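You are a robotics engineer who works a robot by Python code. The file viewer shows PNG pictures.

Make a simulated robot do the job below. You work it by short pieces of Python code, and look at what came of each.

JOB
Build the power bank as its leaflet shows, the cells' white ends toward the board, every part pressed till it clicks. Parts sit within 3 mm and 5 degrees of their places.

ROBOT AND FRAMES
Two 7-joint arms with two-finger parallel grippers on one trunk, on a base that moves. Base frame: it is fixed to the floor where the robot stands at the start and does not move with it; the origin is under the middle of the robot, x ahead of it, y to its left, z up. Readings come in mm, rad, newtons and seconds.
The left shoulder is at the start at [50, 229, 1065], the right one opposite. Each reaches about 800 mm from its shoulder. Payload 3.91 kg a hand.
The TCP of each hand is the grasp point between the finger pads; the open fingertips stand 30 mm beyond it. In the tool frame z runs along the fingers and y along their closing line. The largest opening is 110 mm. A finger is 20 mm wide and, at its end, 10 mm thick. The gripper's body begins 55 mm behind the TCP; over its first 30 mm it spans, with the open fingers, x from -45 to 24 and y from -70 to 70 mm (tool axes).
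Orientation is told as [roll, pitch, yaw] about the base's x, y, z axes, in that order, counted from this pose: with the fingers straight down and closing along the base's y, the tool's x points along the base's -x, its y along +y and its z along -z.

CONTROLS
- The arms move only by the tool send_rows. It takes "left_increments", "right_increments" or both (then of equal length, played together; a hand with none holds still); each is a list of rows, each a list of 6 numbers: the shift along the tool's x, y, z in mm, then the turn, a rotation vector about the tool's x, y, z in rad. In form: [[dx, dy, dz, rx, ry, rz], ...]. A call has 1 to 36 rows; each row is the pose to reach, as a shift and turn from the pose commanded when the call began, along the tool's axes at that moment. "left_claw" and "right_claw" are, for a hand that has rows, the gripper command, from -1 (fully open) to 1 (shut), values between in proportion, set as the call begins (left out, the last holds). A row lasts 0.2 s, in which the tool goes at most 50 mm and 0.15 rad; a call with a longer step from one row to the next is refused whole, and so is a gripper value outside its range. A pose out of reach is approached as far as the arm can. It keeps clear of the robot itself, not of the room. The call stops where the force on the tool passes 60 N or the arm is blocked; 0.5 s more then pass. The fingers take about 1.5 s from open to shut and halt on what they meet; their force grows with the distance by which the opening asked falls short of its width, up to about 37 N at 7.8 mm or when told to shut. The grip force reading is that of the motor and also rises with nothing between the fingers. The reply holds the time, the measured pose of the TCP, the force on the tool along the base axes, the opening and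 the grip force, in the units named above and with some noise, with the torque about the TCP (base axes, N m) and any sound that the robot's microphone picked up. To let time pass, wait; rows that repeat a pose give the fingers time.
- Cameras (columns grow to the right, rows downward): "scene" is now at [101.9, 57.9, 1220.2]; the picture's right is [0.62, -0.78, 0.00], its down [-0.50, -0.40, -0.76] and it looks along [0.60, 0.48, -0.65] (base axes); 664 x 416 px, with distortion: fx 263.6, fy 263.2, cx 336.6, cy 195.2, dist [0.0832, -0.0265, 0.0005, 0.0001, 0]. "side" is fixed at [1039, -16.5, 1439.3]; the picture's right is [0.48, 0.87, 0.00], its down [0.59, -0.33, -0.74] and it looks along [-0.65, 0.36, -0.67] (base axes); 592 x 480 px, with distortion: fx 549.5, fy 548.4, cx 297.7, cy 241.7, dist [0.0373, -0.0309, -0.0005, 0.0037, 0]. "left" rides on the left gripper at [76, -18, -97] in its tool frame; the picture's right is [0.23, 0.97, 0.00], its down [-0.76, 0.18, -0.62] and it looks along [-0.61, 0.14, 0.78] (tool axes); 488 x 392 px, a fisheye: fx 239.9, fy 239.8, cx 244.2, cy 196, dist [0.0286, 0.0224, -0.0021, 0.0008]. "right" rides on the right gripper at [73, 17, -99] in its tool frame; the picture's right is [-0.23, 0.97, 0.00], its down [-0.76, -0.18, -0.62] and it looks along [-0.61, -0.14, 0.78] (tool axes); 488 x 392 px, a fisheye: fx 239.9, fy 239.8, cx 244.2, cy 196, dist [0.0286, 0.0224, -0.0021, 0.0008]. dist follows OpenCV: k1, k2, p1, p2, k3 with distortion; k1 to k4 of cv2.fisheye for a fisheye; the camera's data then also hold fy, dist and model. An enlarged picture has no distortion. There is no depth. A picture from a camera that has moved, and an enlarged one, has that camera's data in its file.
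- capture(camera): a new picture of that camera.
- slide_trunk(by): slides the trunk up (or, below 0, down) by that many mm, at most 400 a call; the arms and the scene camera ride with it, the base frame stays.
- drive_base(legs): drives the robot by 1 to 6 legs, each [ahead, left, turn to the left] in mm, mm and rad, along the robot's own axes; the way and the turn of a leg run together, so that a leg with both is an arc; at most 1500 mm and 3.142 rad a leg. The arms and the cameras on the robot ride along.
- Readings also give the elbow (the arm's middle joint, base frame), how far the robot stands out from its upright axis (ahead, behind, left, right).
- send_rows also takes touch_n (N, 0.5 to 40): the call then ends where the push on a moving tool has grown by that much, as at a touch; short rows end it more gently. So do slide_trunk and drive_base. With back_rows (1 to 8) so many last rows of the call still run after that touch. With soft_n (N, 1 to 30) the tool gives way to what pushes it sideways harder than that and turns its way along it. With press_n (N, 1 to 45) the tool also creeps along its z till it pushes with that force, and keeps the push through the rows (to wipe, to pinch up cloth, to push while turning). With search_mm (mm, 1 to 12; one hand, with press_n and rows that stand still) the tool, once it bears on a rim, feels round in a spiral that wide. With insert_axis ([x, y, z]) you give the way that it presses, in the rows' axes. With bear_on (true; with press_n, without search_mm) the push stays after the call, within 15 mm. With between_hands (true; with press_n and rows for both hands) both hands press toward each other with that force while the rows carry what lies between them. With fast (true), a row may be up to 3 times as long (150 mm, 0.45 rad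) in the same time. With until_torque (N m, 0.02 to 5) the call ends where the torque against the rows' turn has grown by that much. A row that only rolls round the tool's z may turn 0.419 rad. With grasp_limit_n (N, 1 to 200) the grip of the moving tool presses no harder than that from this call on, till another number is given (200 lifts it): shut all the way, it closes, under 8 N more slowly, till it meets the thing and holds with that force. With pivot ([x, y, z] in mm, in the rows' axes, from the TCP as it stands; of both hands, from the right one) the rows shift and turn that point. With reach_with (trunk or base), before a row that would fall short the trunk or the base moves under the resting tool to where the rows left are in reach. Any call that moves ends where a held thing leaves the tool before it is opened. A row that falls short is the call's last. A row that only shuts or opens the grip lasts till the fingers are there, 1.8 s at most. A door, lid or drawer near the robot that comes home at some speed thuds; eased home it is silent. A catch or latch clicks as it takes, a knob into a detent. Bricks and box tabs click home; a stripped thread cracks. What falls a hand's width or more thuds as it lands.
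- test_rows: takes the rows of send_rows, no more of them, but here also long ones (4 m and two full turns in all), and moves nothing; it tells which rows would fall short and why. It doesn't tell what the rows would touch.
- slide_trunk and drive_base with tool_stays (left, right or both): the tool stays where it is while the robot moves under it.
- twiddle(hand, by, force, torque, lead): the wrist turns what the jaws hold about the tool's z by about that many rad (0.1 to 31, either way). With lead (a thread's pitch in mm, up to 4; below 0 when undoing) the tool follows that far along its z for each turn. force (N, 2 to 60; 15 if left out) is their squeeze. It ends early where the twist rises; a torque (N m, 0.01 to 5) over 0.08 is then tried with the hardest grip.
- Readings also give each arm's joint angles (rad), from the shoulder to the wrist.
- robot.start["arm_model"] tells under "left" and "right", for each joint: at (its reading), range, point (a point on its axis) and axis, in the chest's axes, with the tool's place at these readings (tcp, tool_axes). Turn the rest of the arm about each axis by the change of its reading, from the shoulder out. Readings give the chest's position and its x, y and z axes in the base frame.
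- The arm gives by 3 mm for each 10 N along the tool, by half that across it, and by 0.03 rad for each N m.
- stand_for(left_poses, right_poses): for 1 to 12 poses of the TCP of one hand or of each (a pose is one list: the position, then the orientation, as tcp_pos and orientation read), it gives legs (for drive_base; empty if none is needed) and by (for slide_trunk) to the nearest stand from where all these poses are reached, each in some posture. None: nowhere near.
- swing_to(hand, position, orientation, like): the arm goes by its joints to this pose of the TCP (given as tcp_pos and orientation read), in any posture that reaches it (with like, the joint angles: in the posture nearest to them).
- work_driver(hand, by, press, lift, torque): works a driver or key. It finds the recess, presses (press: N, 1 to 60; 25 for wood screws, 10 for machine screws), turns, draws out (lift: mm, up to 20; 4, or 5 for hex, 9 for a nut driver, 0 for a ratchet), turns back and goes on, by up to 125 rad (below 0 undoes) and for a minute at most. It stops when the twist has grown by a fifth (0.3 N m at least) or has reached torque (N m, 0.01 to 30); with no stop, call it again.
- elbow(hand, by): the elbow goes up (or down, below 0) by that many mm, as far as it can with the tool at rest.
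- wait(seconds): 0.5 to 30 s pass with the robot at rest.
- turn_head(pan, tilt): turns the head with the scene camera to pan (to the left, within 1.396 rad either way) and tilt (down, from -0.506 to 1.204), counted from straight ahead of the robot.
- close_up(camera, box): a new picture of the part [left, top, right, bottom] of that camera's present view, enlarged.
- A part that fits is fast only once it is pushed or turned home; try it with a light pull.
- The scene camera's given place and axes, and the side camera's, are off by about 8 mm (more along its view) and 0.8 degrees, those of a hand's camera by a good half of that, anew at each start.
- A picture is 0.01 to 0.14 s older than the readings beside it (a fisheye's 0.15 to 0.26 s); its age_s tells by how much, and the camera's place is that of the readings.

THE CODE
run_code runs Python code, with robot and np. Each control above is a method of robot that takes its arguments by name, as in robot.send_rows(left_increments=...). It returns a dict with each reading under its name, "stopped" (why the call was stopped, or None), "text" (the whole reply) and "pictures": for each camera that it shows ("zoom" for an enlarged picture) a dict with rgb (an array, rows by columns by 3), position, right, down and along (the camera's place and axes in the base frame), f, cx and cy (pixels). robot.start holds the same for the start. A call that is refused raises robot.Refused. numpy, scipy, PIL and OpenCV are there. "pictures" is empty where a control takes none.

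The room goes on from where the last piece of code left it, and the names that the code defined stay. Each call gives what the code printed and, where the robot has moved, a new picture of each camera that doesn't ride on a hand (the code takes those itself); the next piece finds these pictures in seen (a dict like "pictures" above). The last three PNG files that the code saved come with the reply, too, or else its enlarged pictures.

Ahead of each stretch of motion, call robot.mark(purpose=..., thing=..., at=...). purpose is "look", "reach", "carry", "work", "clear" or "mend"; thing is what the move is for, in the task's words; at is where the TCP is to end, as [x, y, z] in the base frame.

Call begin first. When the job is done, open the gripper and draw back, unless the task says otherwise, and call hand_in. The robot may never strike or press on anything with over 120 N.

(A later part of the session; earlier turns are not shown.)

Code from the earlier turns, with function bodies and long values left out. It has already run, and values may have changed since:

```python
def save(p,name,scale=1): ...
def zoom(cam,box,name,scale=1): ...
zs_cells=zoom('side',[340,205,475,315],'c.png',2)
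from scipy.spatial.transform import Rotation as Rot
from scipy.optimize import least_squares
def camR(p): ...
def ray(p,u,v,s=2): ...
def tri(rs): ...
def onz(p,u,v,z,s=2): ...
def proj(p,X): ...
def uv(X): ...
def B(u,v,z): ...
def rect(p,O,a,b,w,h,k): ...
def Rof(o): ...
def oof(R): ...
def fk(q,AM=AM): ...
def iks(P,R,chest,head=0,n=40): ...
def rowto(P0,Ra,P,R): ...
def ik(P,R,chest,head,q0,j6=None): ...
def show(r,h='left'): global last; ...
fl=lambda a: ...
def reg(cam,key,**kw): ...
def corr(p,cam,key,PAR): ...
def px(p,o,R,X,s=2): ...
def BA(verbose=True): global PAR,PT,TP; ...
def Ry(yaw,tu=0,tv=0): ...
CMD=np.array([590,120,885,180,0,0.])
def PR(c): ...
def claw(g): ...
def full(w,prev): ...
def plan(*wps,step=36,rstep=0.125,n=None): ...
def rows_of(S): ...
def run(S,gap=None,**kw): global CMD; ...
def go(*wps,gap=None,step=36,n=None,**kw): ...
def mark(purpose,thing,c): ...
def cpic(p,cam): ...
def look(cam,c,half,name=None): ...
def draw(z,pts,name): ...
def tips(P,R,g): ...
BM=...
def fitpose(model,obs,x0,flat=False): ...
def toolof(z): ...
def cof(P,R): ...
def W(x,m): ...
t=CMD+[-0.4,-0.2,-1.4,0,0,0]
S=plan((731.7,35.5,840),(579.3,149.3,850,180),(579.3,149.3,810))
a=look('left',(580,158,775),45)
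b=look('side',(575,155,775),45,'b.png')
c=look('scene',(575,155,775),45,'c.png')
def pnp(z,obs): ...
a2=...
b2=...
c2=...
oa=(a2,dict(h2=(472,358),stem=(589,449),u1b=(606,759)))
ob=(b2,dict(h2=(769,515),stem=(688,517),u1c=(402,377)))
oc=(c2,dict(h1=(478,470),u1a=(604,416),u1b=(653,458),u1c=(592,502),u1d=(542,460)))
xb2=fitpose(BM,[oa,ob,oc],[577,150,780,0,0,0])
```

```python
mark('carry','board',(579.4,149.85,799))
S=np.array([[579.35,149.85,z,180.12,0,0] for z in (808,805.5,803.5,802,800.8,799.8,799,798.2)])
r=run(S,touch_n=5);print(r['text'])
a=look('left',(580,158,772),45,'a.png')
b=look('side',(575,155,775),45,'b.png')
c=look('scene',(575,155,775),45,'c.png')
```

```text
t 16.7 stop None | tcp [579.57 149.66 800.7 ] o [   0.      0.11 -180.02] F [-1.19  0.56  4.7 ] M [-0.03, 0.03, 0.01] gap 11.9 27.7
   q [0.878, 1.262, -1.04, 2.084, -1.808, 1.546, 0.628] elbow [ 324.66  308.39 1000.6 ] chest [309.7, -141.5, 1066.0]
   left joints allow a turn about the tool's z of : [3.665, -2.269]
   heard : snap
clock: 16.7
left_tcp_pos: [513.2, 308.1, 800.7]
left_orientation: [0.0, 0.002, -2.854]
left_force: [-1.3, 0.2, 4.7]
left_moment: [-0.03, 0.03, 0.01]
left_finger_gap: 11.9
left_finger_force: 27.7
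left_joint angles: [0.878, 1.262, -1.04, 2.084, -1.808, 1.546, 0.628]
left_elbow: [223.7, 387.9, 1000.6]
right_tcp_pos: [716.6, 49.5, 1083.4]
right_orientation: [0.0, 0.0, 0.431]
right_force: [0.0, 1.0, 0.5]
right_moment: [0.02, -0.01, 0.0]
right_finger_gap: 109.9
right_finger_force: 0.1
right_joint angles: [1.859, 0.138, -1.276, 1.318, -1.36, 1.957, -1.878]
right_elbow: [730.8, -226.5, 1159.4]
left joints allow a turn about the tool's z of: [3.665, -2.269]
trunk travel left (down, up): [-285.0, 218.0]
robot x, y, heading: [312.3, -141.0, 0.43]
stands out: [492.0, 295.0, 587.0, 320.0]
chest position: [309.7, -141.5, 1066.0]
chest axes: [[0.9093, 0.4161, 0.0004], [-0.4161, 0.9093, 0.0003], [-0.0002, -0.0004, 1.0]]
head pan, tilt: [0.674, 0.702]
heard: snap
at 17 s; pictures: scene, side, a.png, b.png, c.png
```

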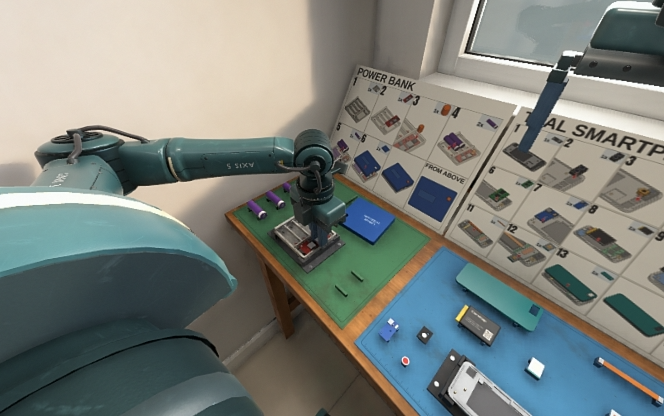

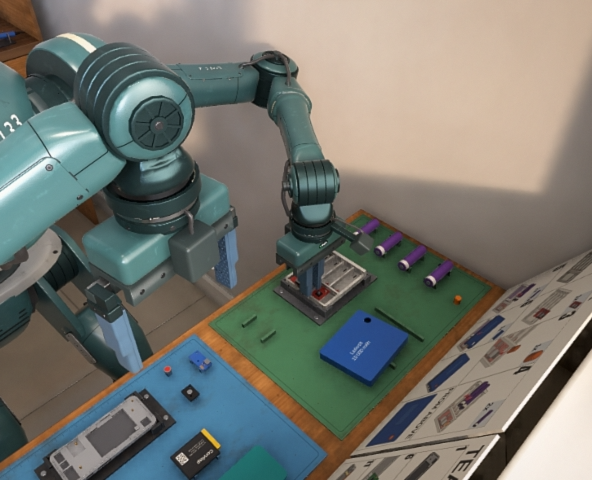

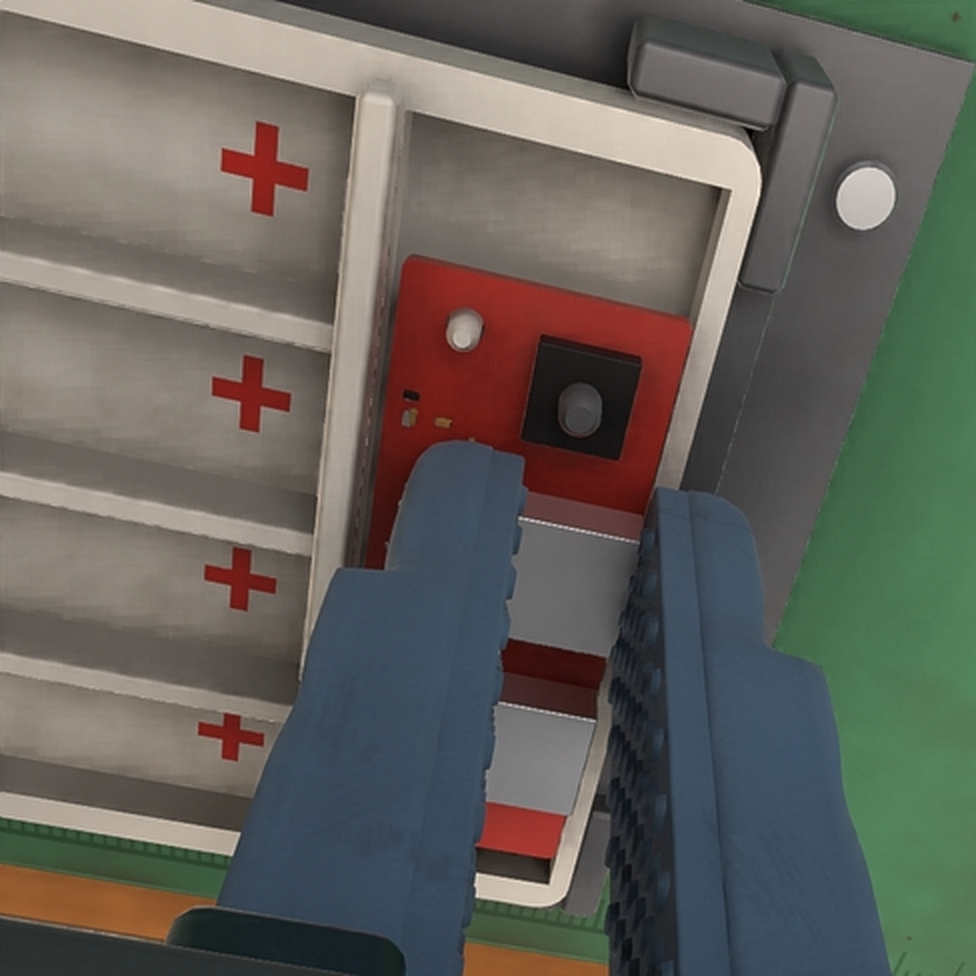

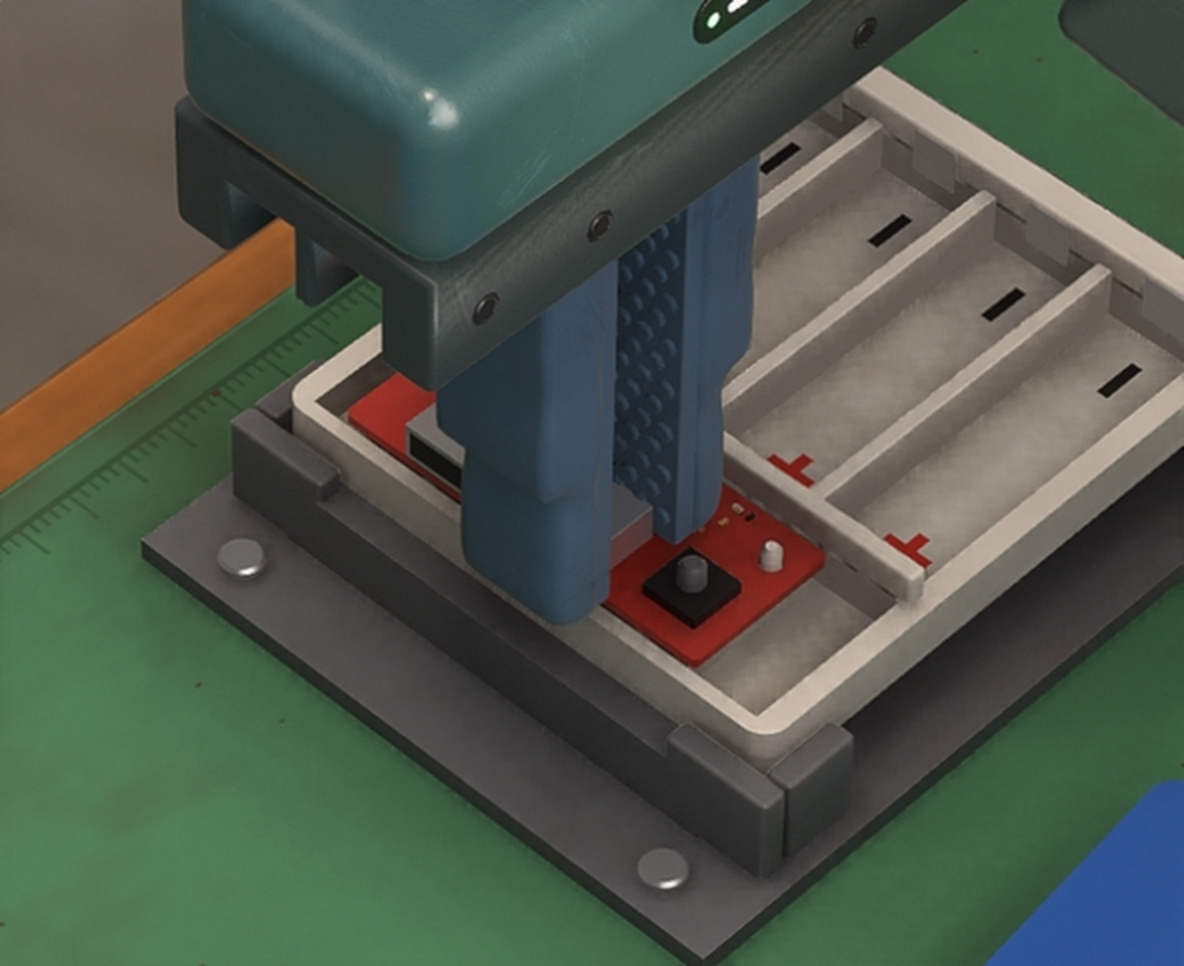

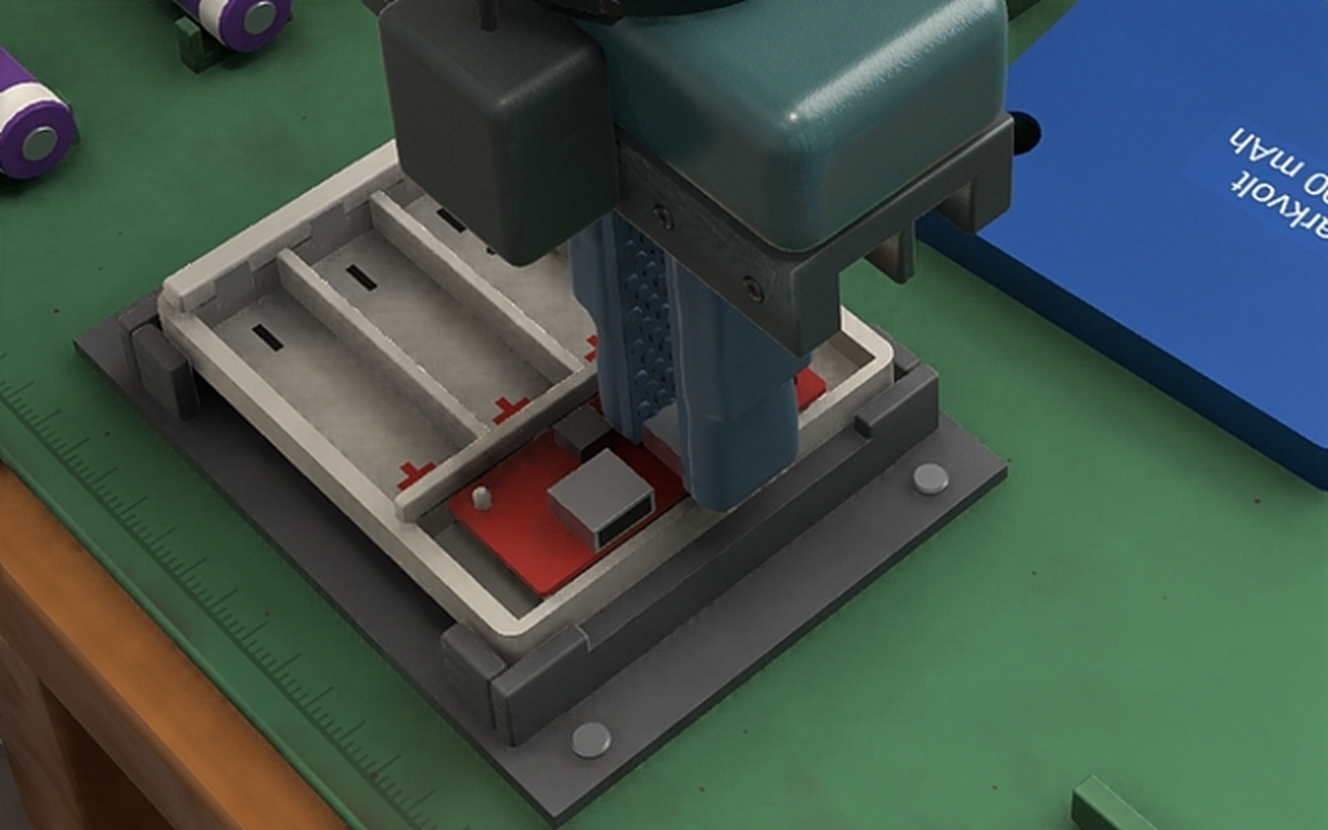

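```python
a2=pnp(a,[('screwB',(866,199)),('plateB',(972,64)),('p4',(264,169)),('p3',(251,394)),('p2',(240,579)),('p1',(231,736))]);print(cof(*toolof(a2)),CMD)
b2=pnp(b,[('m1',(780,158)),('m2',(890,231)),('m3',(1004,305)),('m4',(1120,381)),('screwA',(241,556)),('screwB',(663,868))])
c2=pnp(c,[('m1',(268,338)),('m2',(361,278)),('screwA',(591,739)),('screwB',(931,477)),('c1',(39,144)),('plateD',(73,343))])
xb3=fitpose(BM,[(a2,dict(stem=(579,416),u1b=(596,718))),(b2,dict(stem=(691,565),u1c=(406,425))),(c2,dict(u1a=(609,448),u1b=(657,490),u1c=(595,534),u1d=(547,492)))],[577,150,769,0,0,0])
print('stem',uv(W(xb3,BM['stem'])))
S=plan((579.35,149.85,850),(757.8,320,845,180),(757.8,320,797));S=np.vstack([[CMD+[0,0,1.3,0,0,0]]*2,S,S[-1:]])
t=robot.test_rows(left_increments=rows_of(S))['text'];print(t)
if 'every' in t:
    mark('reach','button',(757.8,320,779));r=run(S,gap=19)
    a=look('left',(757.8,320,755),40,'a.png')
    b=look('side',(757.8,320,760),45,'b.png')
    c=look('scene',(757.8,320,760),45,'c.png')
```

```text
pnp [ 1.05 -0.95  0.43  2.08 -3.21  1.41] 1.31
[578.69 149.91 800.52 180.2    0.11  -0.14] [579.35 149.85 798.2  180.12   0.     0.  ]
pnp [-0.6   0.46 -0.88  0.45 -0.17  0.69] 0.4
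pnp [ 0.08  0.58 -0.59  0.25  0.88 -0.99] 0.4
pose [577.75 150.03 769.27   0.04   0.33   0.54] rms 1.1
stem [595.81 152.62 775.49]
every row is in reach
t 19.7 stop None | tcp [758.64 320.74 797.2 ] o [   0.11    0.   -180.08] F [-0.37 -0.2   0.6 ] M [0.01, -0.04, -0.01] gap 19.1 0.1
   q [1.213, 0.771, -1.042, 0.784, -1.941, 1.578, -0.199] elbow [465.07 244.06 992.1 ] chest [309.8, -141.2, 1066.0]
   left joints allow a turn about the tool's z of : [2.793, -3.316]
at 20 s; pictures: scene, side, a.png, b.png, c.png
```

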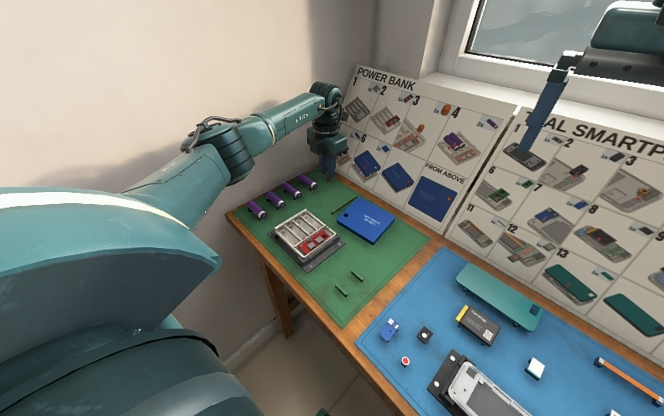

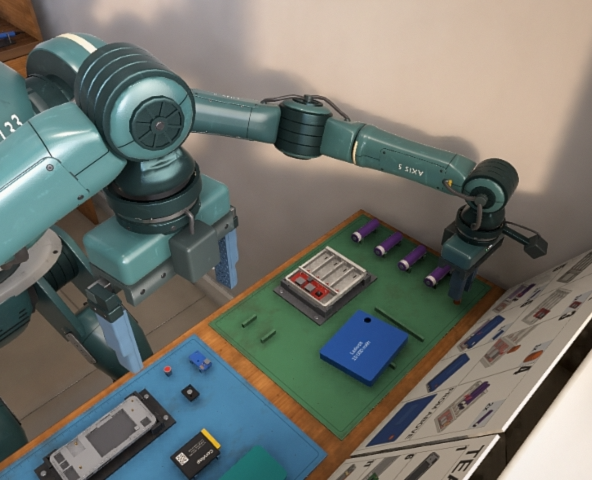

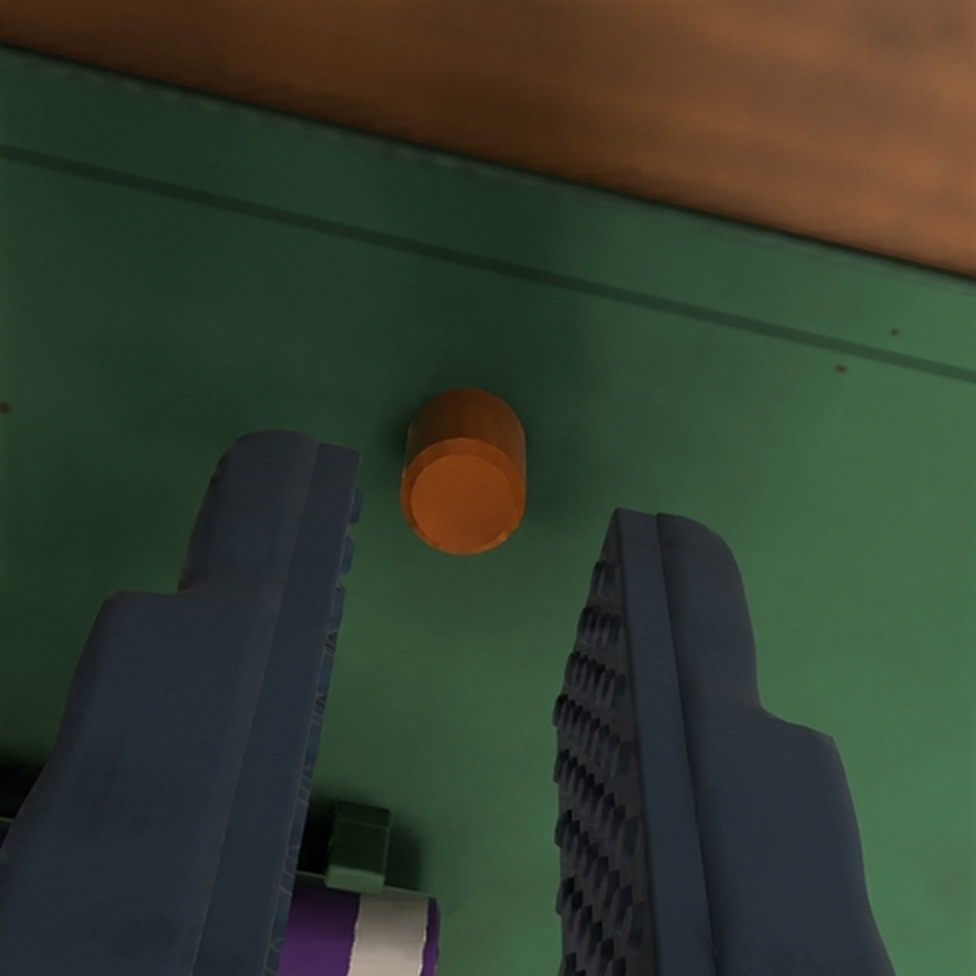

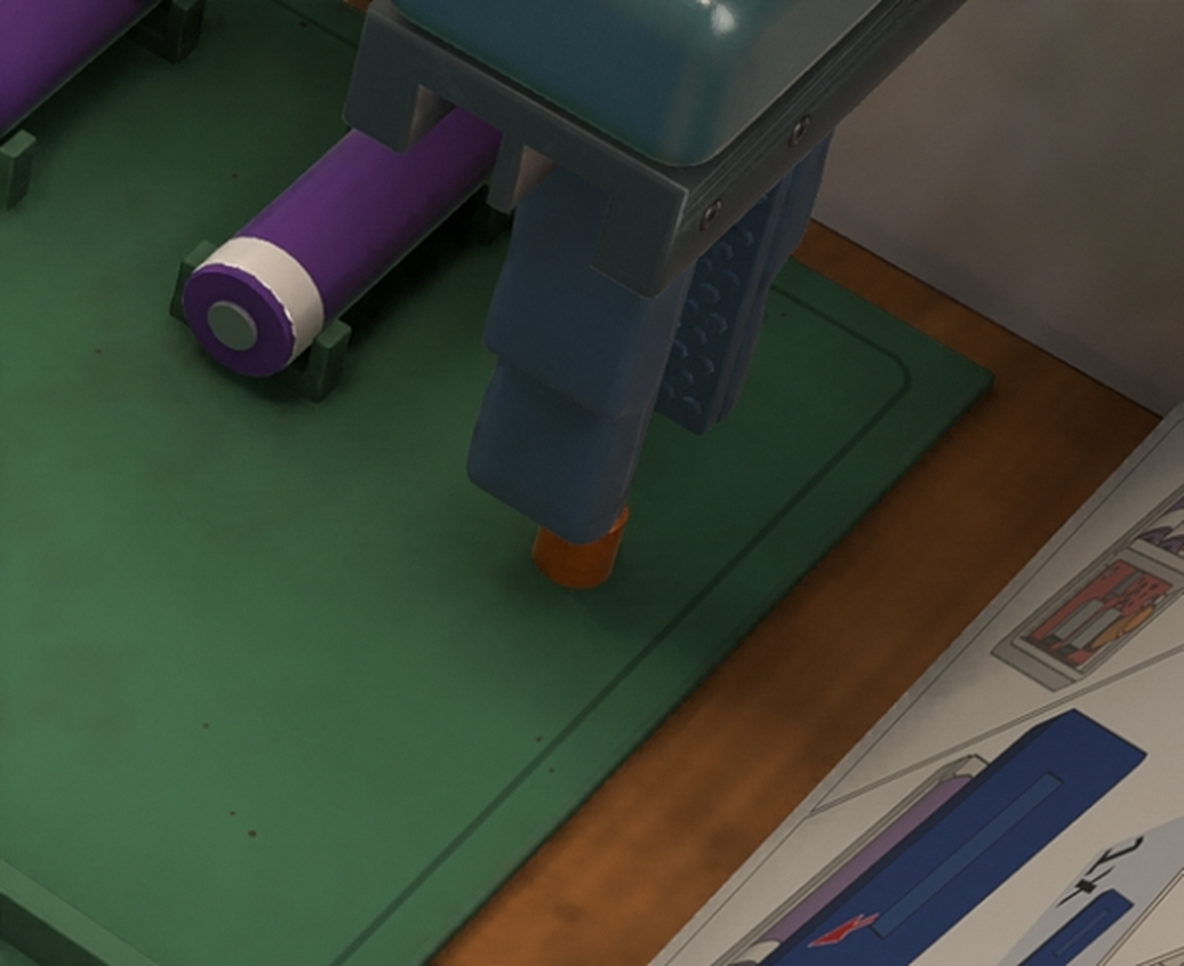

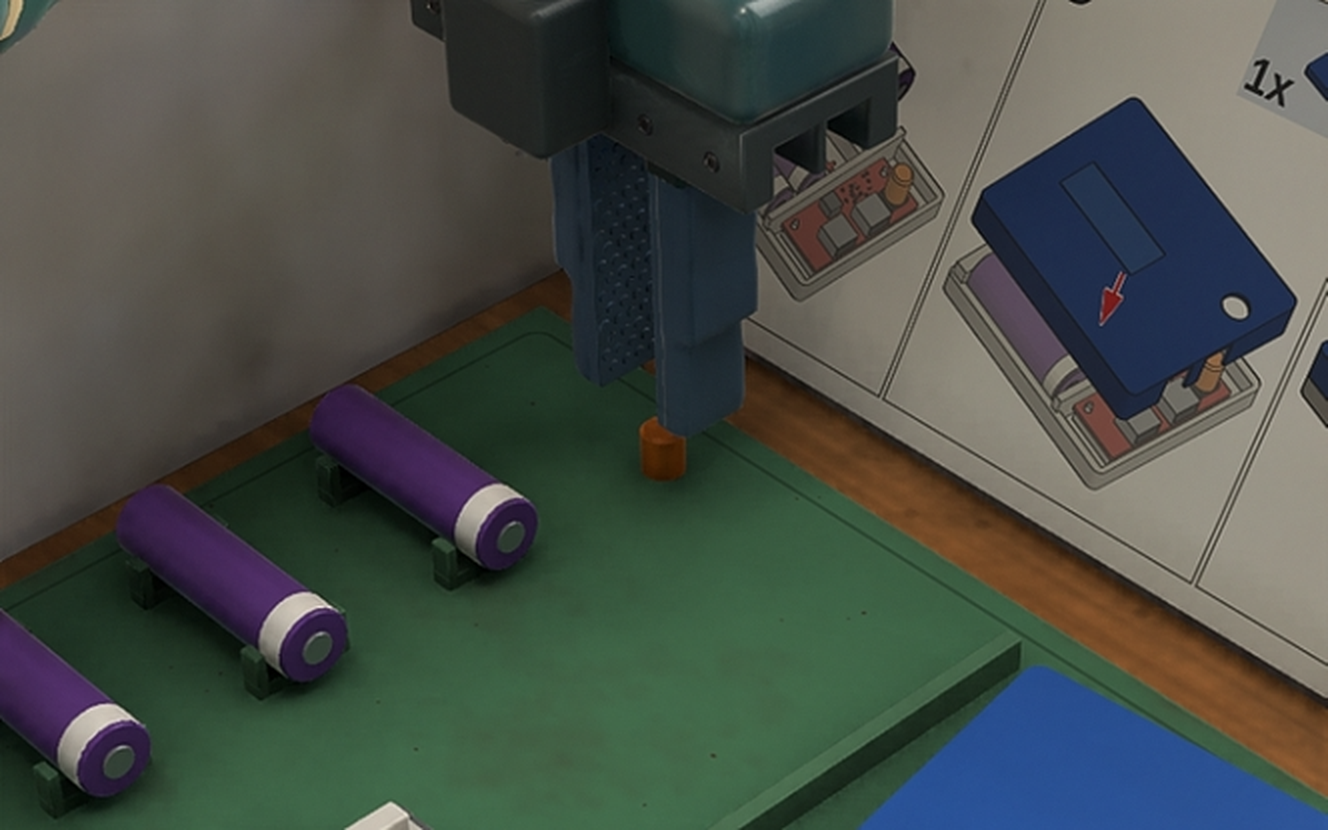

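```python
s1=onz(b,539,739,743.1);s2=onz(b,551,770,743.1);s3=onz(cpic(zs_cells,'side'),1110,722,743.1)
print(uv(s1),uv(s2),uv(s3),[proj(a,X)*2 for X in (s1,s2,s3,PT['cap'])])
a2=pnp(a,[(s1,(840,369)),(s2,(894,332)),(s3,(3,408))]);print(cof(*toolof(a2)),CMD)
X,e=tri([ray(a2,463,502),ray(cpic(zs_cells,'side'),1031,811)]);print('cap top',uv(X),e)
print('dia',np.linalg.norm(onz(a2,401,496,755)-onz(a2,527,496,755)))
print([((proj(b,X)+.5)*2-.5).round() for X in tips(*toolof(a2),19.1)],[((proj(c,X)+.5)*2-.5).round() for X in tips(*toolof(a2),19.1)+[PT['c4']]])
print('table edge',uv(onz(b,1158,415,741.7)),uv(onz(b,812,218,741.7)))
sb=look('side',(575,190,770),60,'a.png');sc=look('scene',(575,190,770),70,'b.png')
w=robot.capture(camera='left')['pictures']['left'];save(w,'c.png',2)
```

```text
[772.17 290.33 743.1 ] [776.34 286.78 743.1 ] [751.37 364.28 743.1 ] [array([843.97, 390.2 ]), array([897.48, 354.51]), array([  5.8 , 430.22]), array([482.67, 528.02])]
pnp [-1.16 -1.08  1.39  0.1   0.36  0.59] 0.54
[756.03 321.08 798.4  179.97  -0.02   0.02] [757.8 320.  797.  180.    0.    0. ]
cap top [757.2  321.82 754.85] [0.0, 0.0]
dia 11.058099107144093
[array([576., 359.]), array([495., 436.]), array([698., 433.]), array([619., 511.])] [array([595., 389.]), array([652., 425.]), array([656., 356.]), array([713., 391.]), array([512., 537.])]
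table edge [802.04 406.55 741.7 ] [745.55 406.34 741.7 ]
at 20 s; pictures: a.png, b.png, c.png
```

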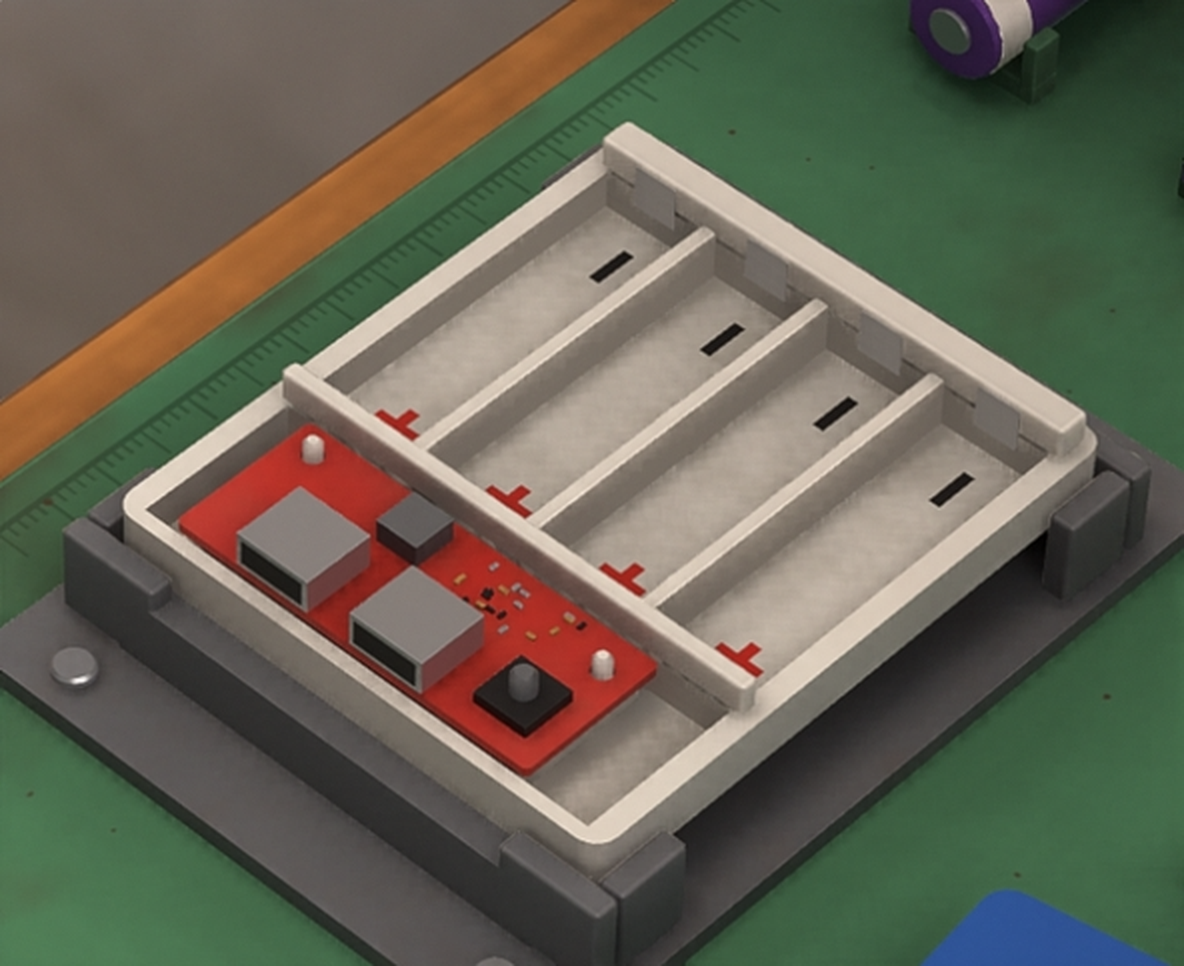

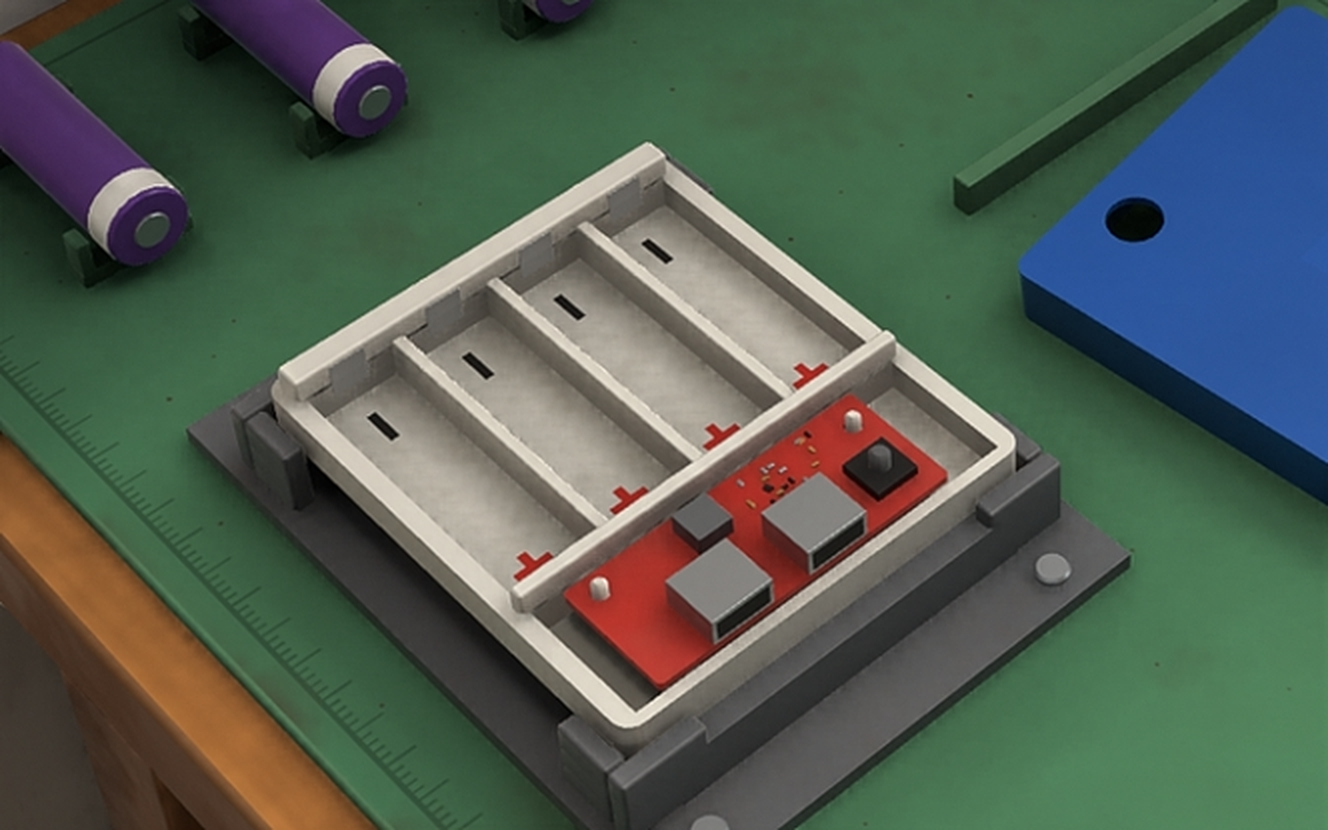

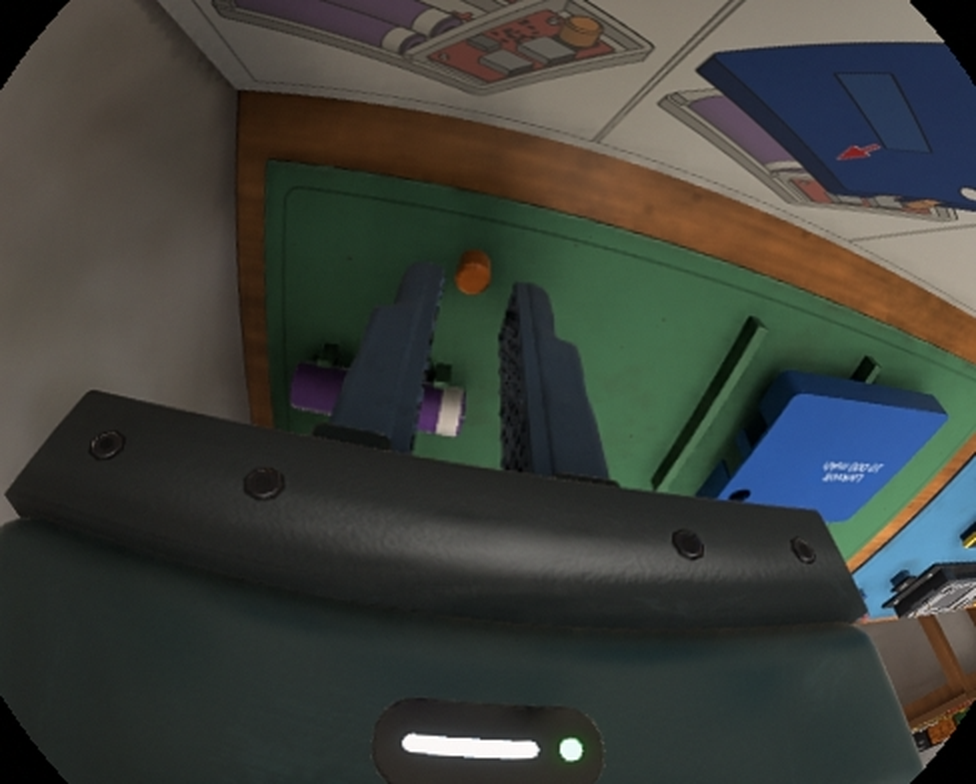

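```python
t=(758.9,320.7,776.7)
mark('reach','button',t)
r=go(t,step=14)
a=look('left',(757.2,321.8,752),28,'a.png')
o=np.array(a['rgb'],float);m=(o[...,0]>1.6*o[...,1])&(o[...,0]>3*o[...,2])&(o[...,0]>60);m[:100]=0
cxy=np.argwhere(m).mean(0)[::-1];P,R=toolof(a);exp=proj(a,P+R@[0,0,28]);print(cxy,exp,m.sum())
if np.linalg.norm(cxy-exp)<22:
    r=run([CMD]*5,gap=0,grasp_limit_n=25)
    a=look('left',(757.2,321.8,752),28,'b.png');c=look('scene',(757.8,320,760),45,'c.png')
```

```text
t 20.8 stop None | tcp [759.53 320.58 776.3 ] o [   0.      0.   -180.02] F [-0.09 -0.29 -0.1 ] M [0.01, 0.01, 0.0] gap 19.1 0.1
   q [1.187, 0.752, -1.047, 0.749, -1.943, 1.534, -0.211] elbow [466.76 240.96 983.4 ] chest [309.9, -141.2, 1066.0]
   left joints allow a turn about the tool's z of : [2.793, -3.316]
[245.04 243.9 ] [246.88 249.6 ] 7812
t 22.4 stop None | tcp [759.02 319.59 776.3 ] o [   0.      0.11 -180.02] F [-0.01 -0.73 -0.3 ] M [-0.06, 0.0, 0.01] gap 9.7 22.7
   q [1.189, 0.752, -1.047, 0.749, -1.943, 1.536, -0.211] elbow [471.11 239.46 983.8 ] chest [309.8, -141.2, 1066.0]
   left_mean force : [0.14, -0.26, -0.26]
   right_mean force : [0.1, -0.05, -0.04]
   left joints allow a turn about the tool's z of : [2.793, -3.316]
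at 22 s; pictures: scene, side, a.png, b.png, c.png
```

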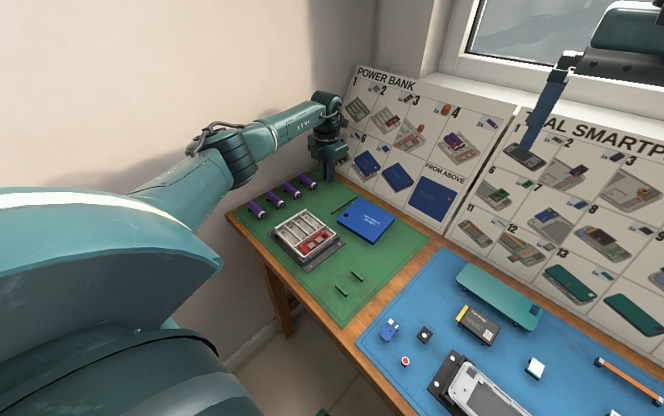

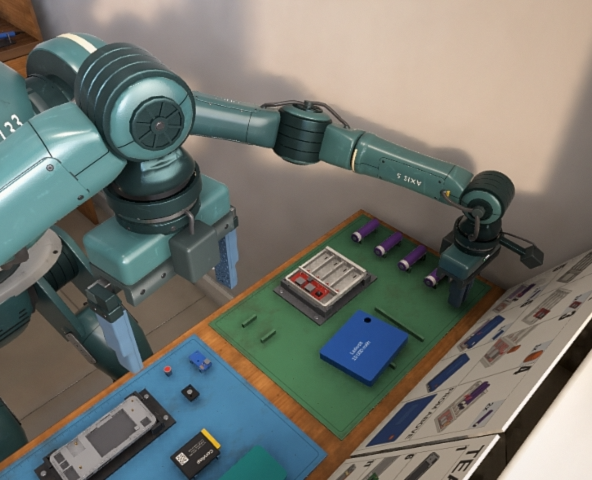

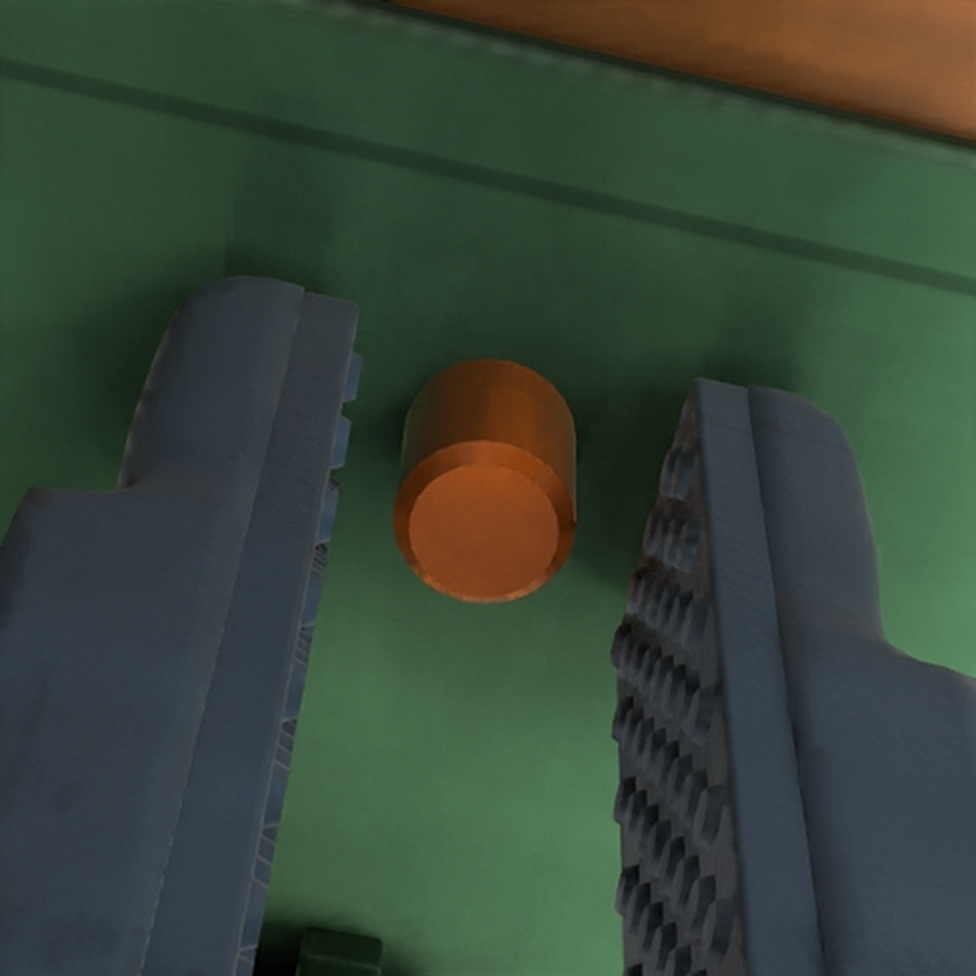

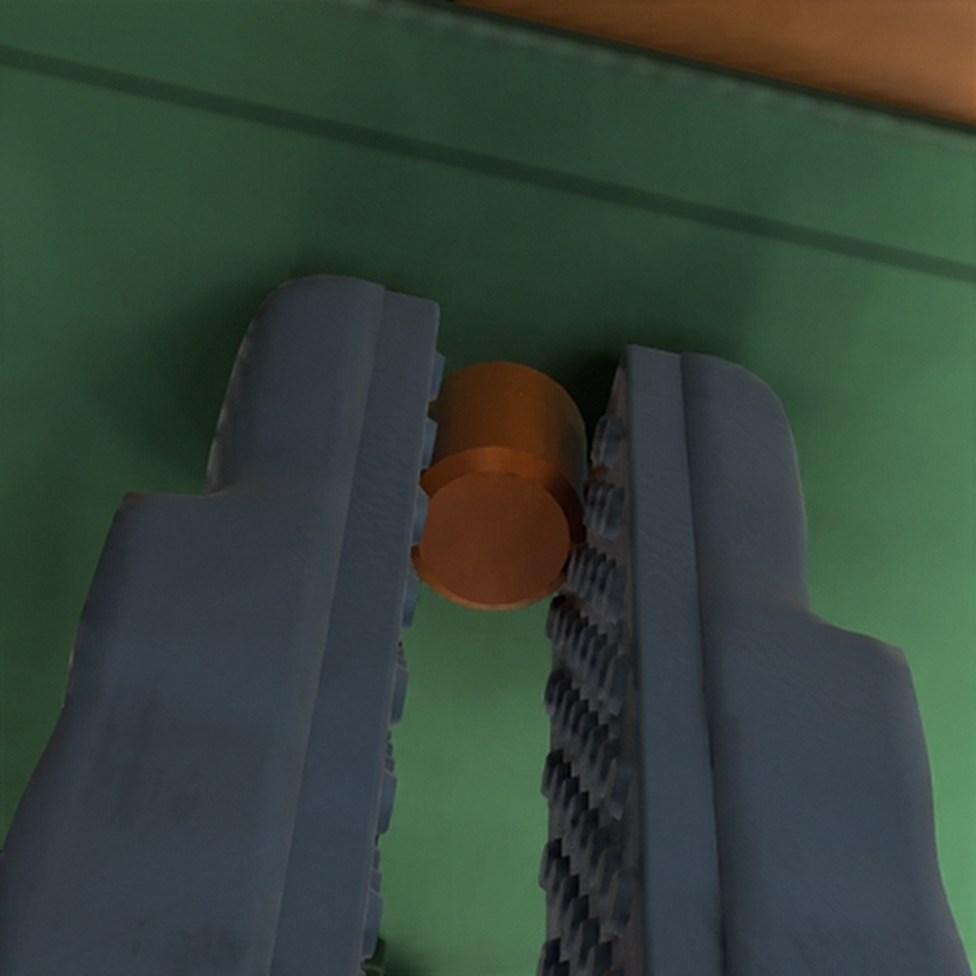

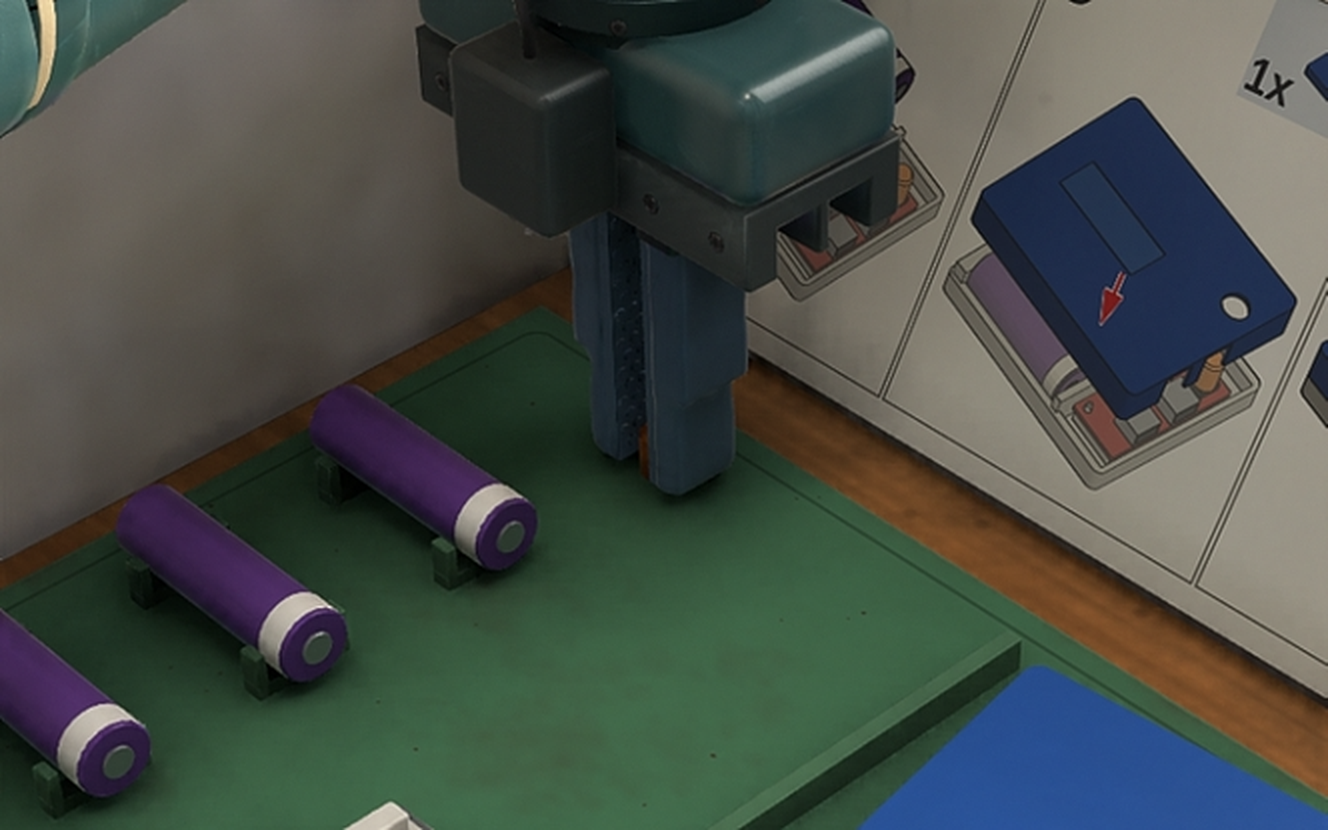

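```python
def intool(z,xy,zt):
    P,R=toolof(z);o,d=ray(z,*xy);o=R.T@(o-P);d=R.T@d;return o+d*(zt-o[2])/d[2]
print('cap in tool',intool(a,(496,538),23.3),intool(a,(496,538),24.3))
sb2=pnp(sb,[('screwA',(74,666)),('c1',(950,31))]);sc2=pnp(sc,[('screwB',(1052,568)),('c1',(153,231)),('c2',(374,102)),('plateD',(186,429)),('lidhole',(1135,220)),('plateB',(1132,556))])
for n,(p,q) in dict(stem=((523,672),(880,450)),m1=((611,267),(383,426)),m2=((722,339),(478,366)),m3=((836,413),(569,307)),m4=((952,490),(657,251)),pinA=((313,438),(599,579)),pinB=((603,653),(852,412)),u2b=((416,663),(866,511)),u1c=((237,537),(713,619))).items():
    X,e=tri([ray(sb2,*p),ray(sc2,*q)]);print(n,uv(X),e,uv(X-PT[n]))
mark('carry','button',(596.3,152.6,806))
S=plan((758.9,320.7,850),(596.3,152.6,860),(596.3,152.6,815));r=run(np.vstack([S,S[-1:]]))
a=look('left',(595,160,778),42,'a.png')
b=look('side',(590,160,780),45,'b.png')
c=look('scene',(590,160,780),45,'c.png')
```

```text
cap in tool [-1.07  0.19 23.3 ] [-1.63  0.28 24.3 ]
pnp [-0.4   0.43 -0.24 -0.44  0.19 -0.12] 0.22
pnp [ 0.07  0.71 -0.5  -0.15 -0.56  0.64] 0.68
stem [595.7  152.31 776.29] [0.1, 0.1] [-123.45  124.07   25.16]
m1 [540.51 232.04 761.39] [0.0, 0.0] [ 0.08 -0.18  0.25]
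m2 [562.56 232.08 761.46] [0.0, 0.0] [ 0.09 -0.15  0.28]
m3 [584.67 232.23 761.6 ] [0.0, 0.0] [ 0.15 -0.08  0.26]
m4 [606.77 232.26 761.58] [0.1, 0.1] [ 0.07 -0.03  0.15]
pinA [542.04 166.22 773.52] [0.0, 0.0] [ 0.23 -0.32  0.95]
pinB [599.59 164.52 773.69] [0.1, 0.1] [ 0.14 -0.15  0.69]
u2b [584.24 143.11 776.55] [0.2, 0.2] [-123.75  123.77   25.51]
u1c [549.58 143.44 776.05] [0.4, 0.4] [-122.92  124.26   25.4 ]
t 25.1 stop None | tcp [595.15 152.24 815.  ] o [   0.      0.11 -180.02] F [ 1.14 -0.02 -0.4 ] M [-0.05, -0.01, -0.01] gap 9.7 22.8
   q [0.904, 1.216, -0.998, 2.033, -1.792, 1.611, 0.606] elbow [336.63 306.2  994.3 ] chest [309.8, -141.2, 1066.0]
   left joints allow a turn about the tool's z of : [3.491, -2.443]
at 25 s; pictures: scene, side, a.png, b.png, c.png
```

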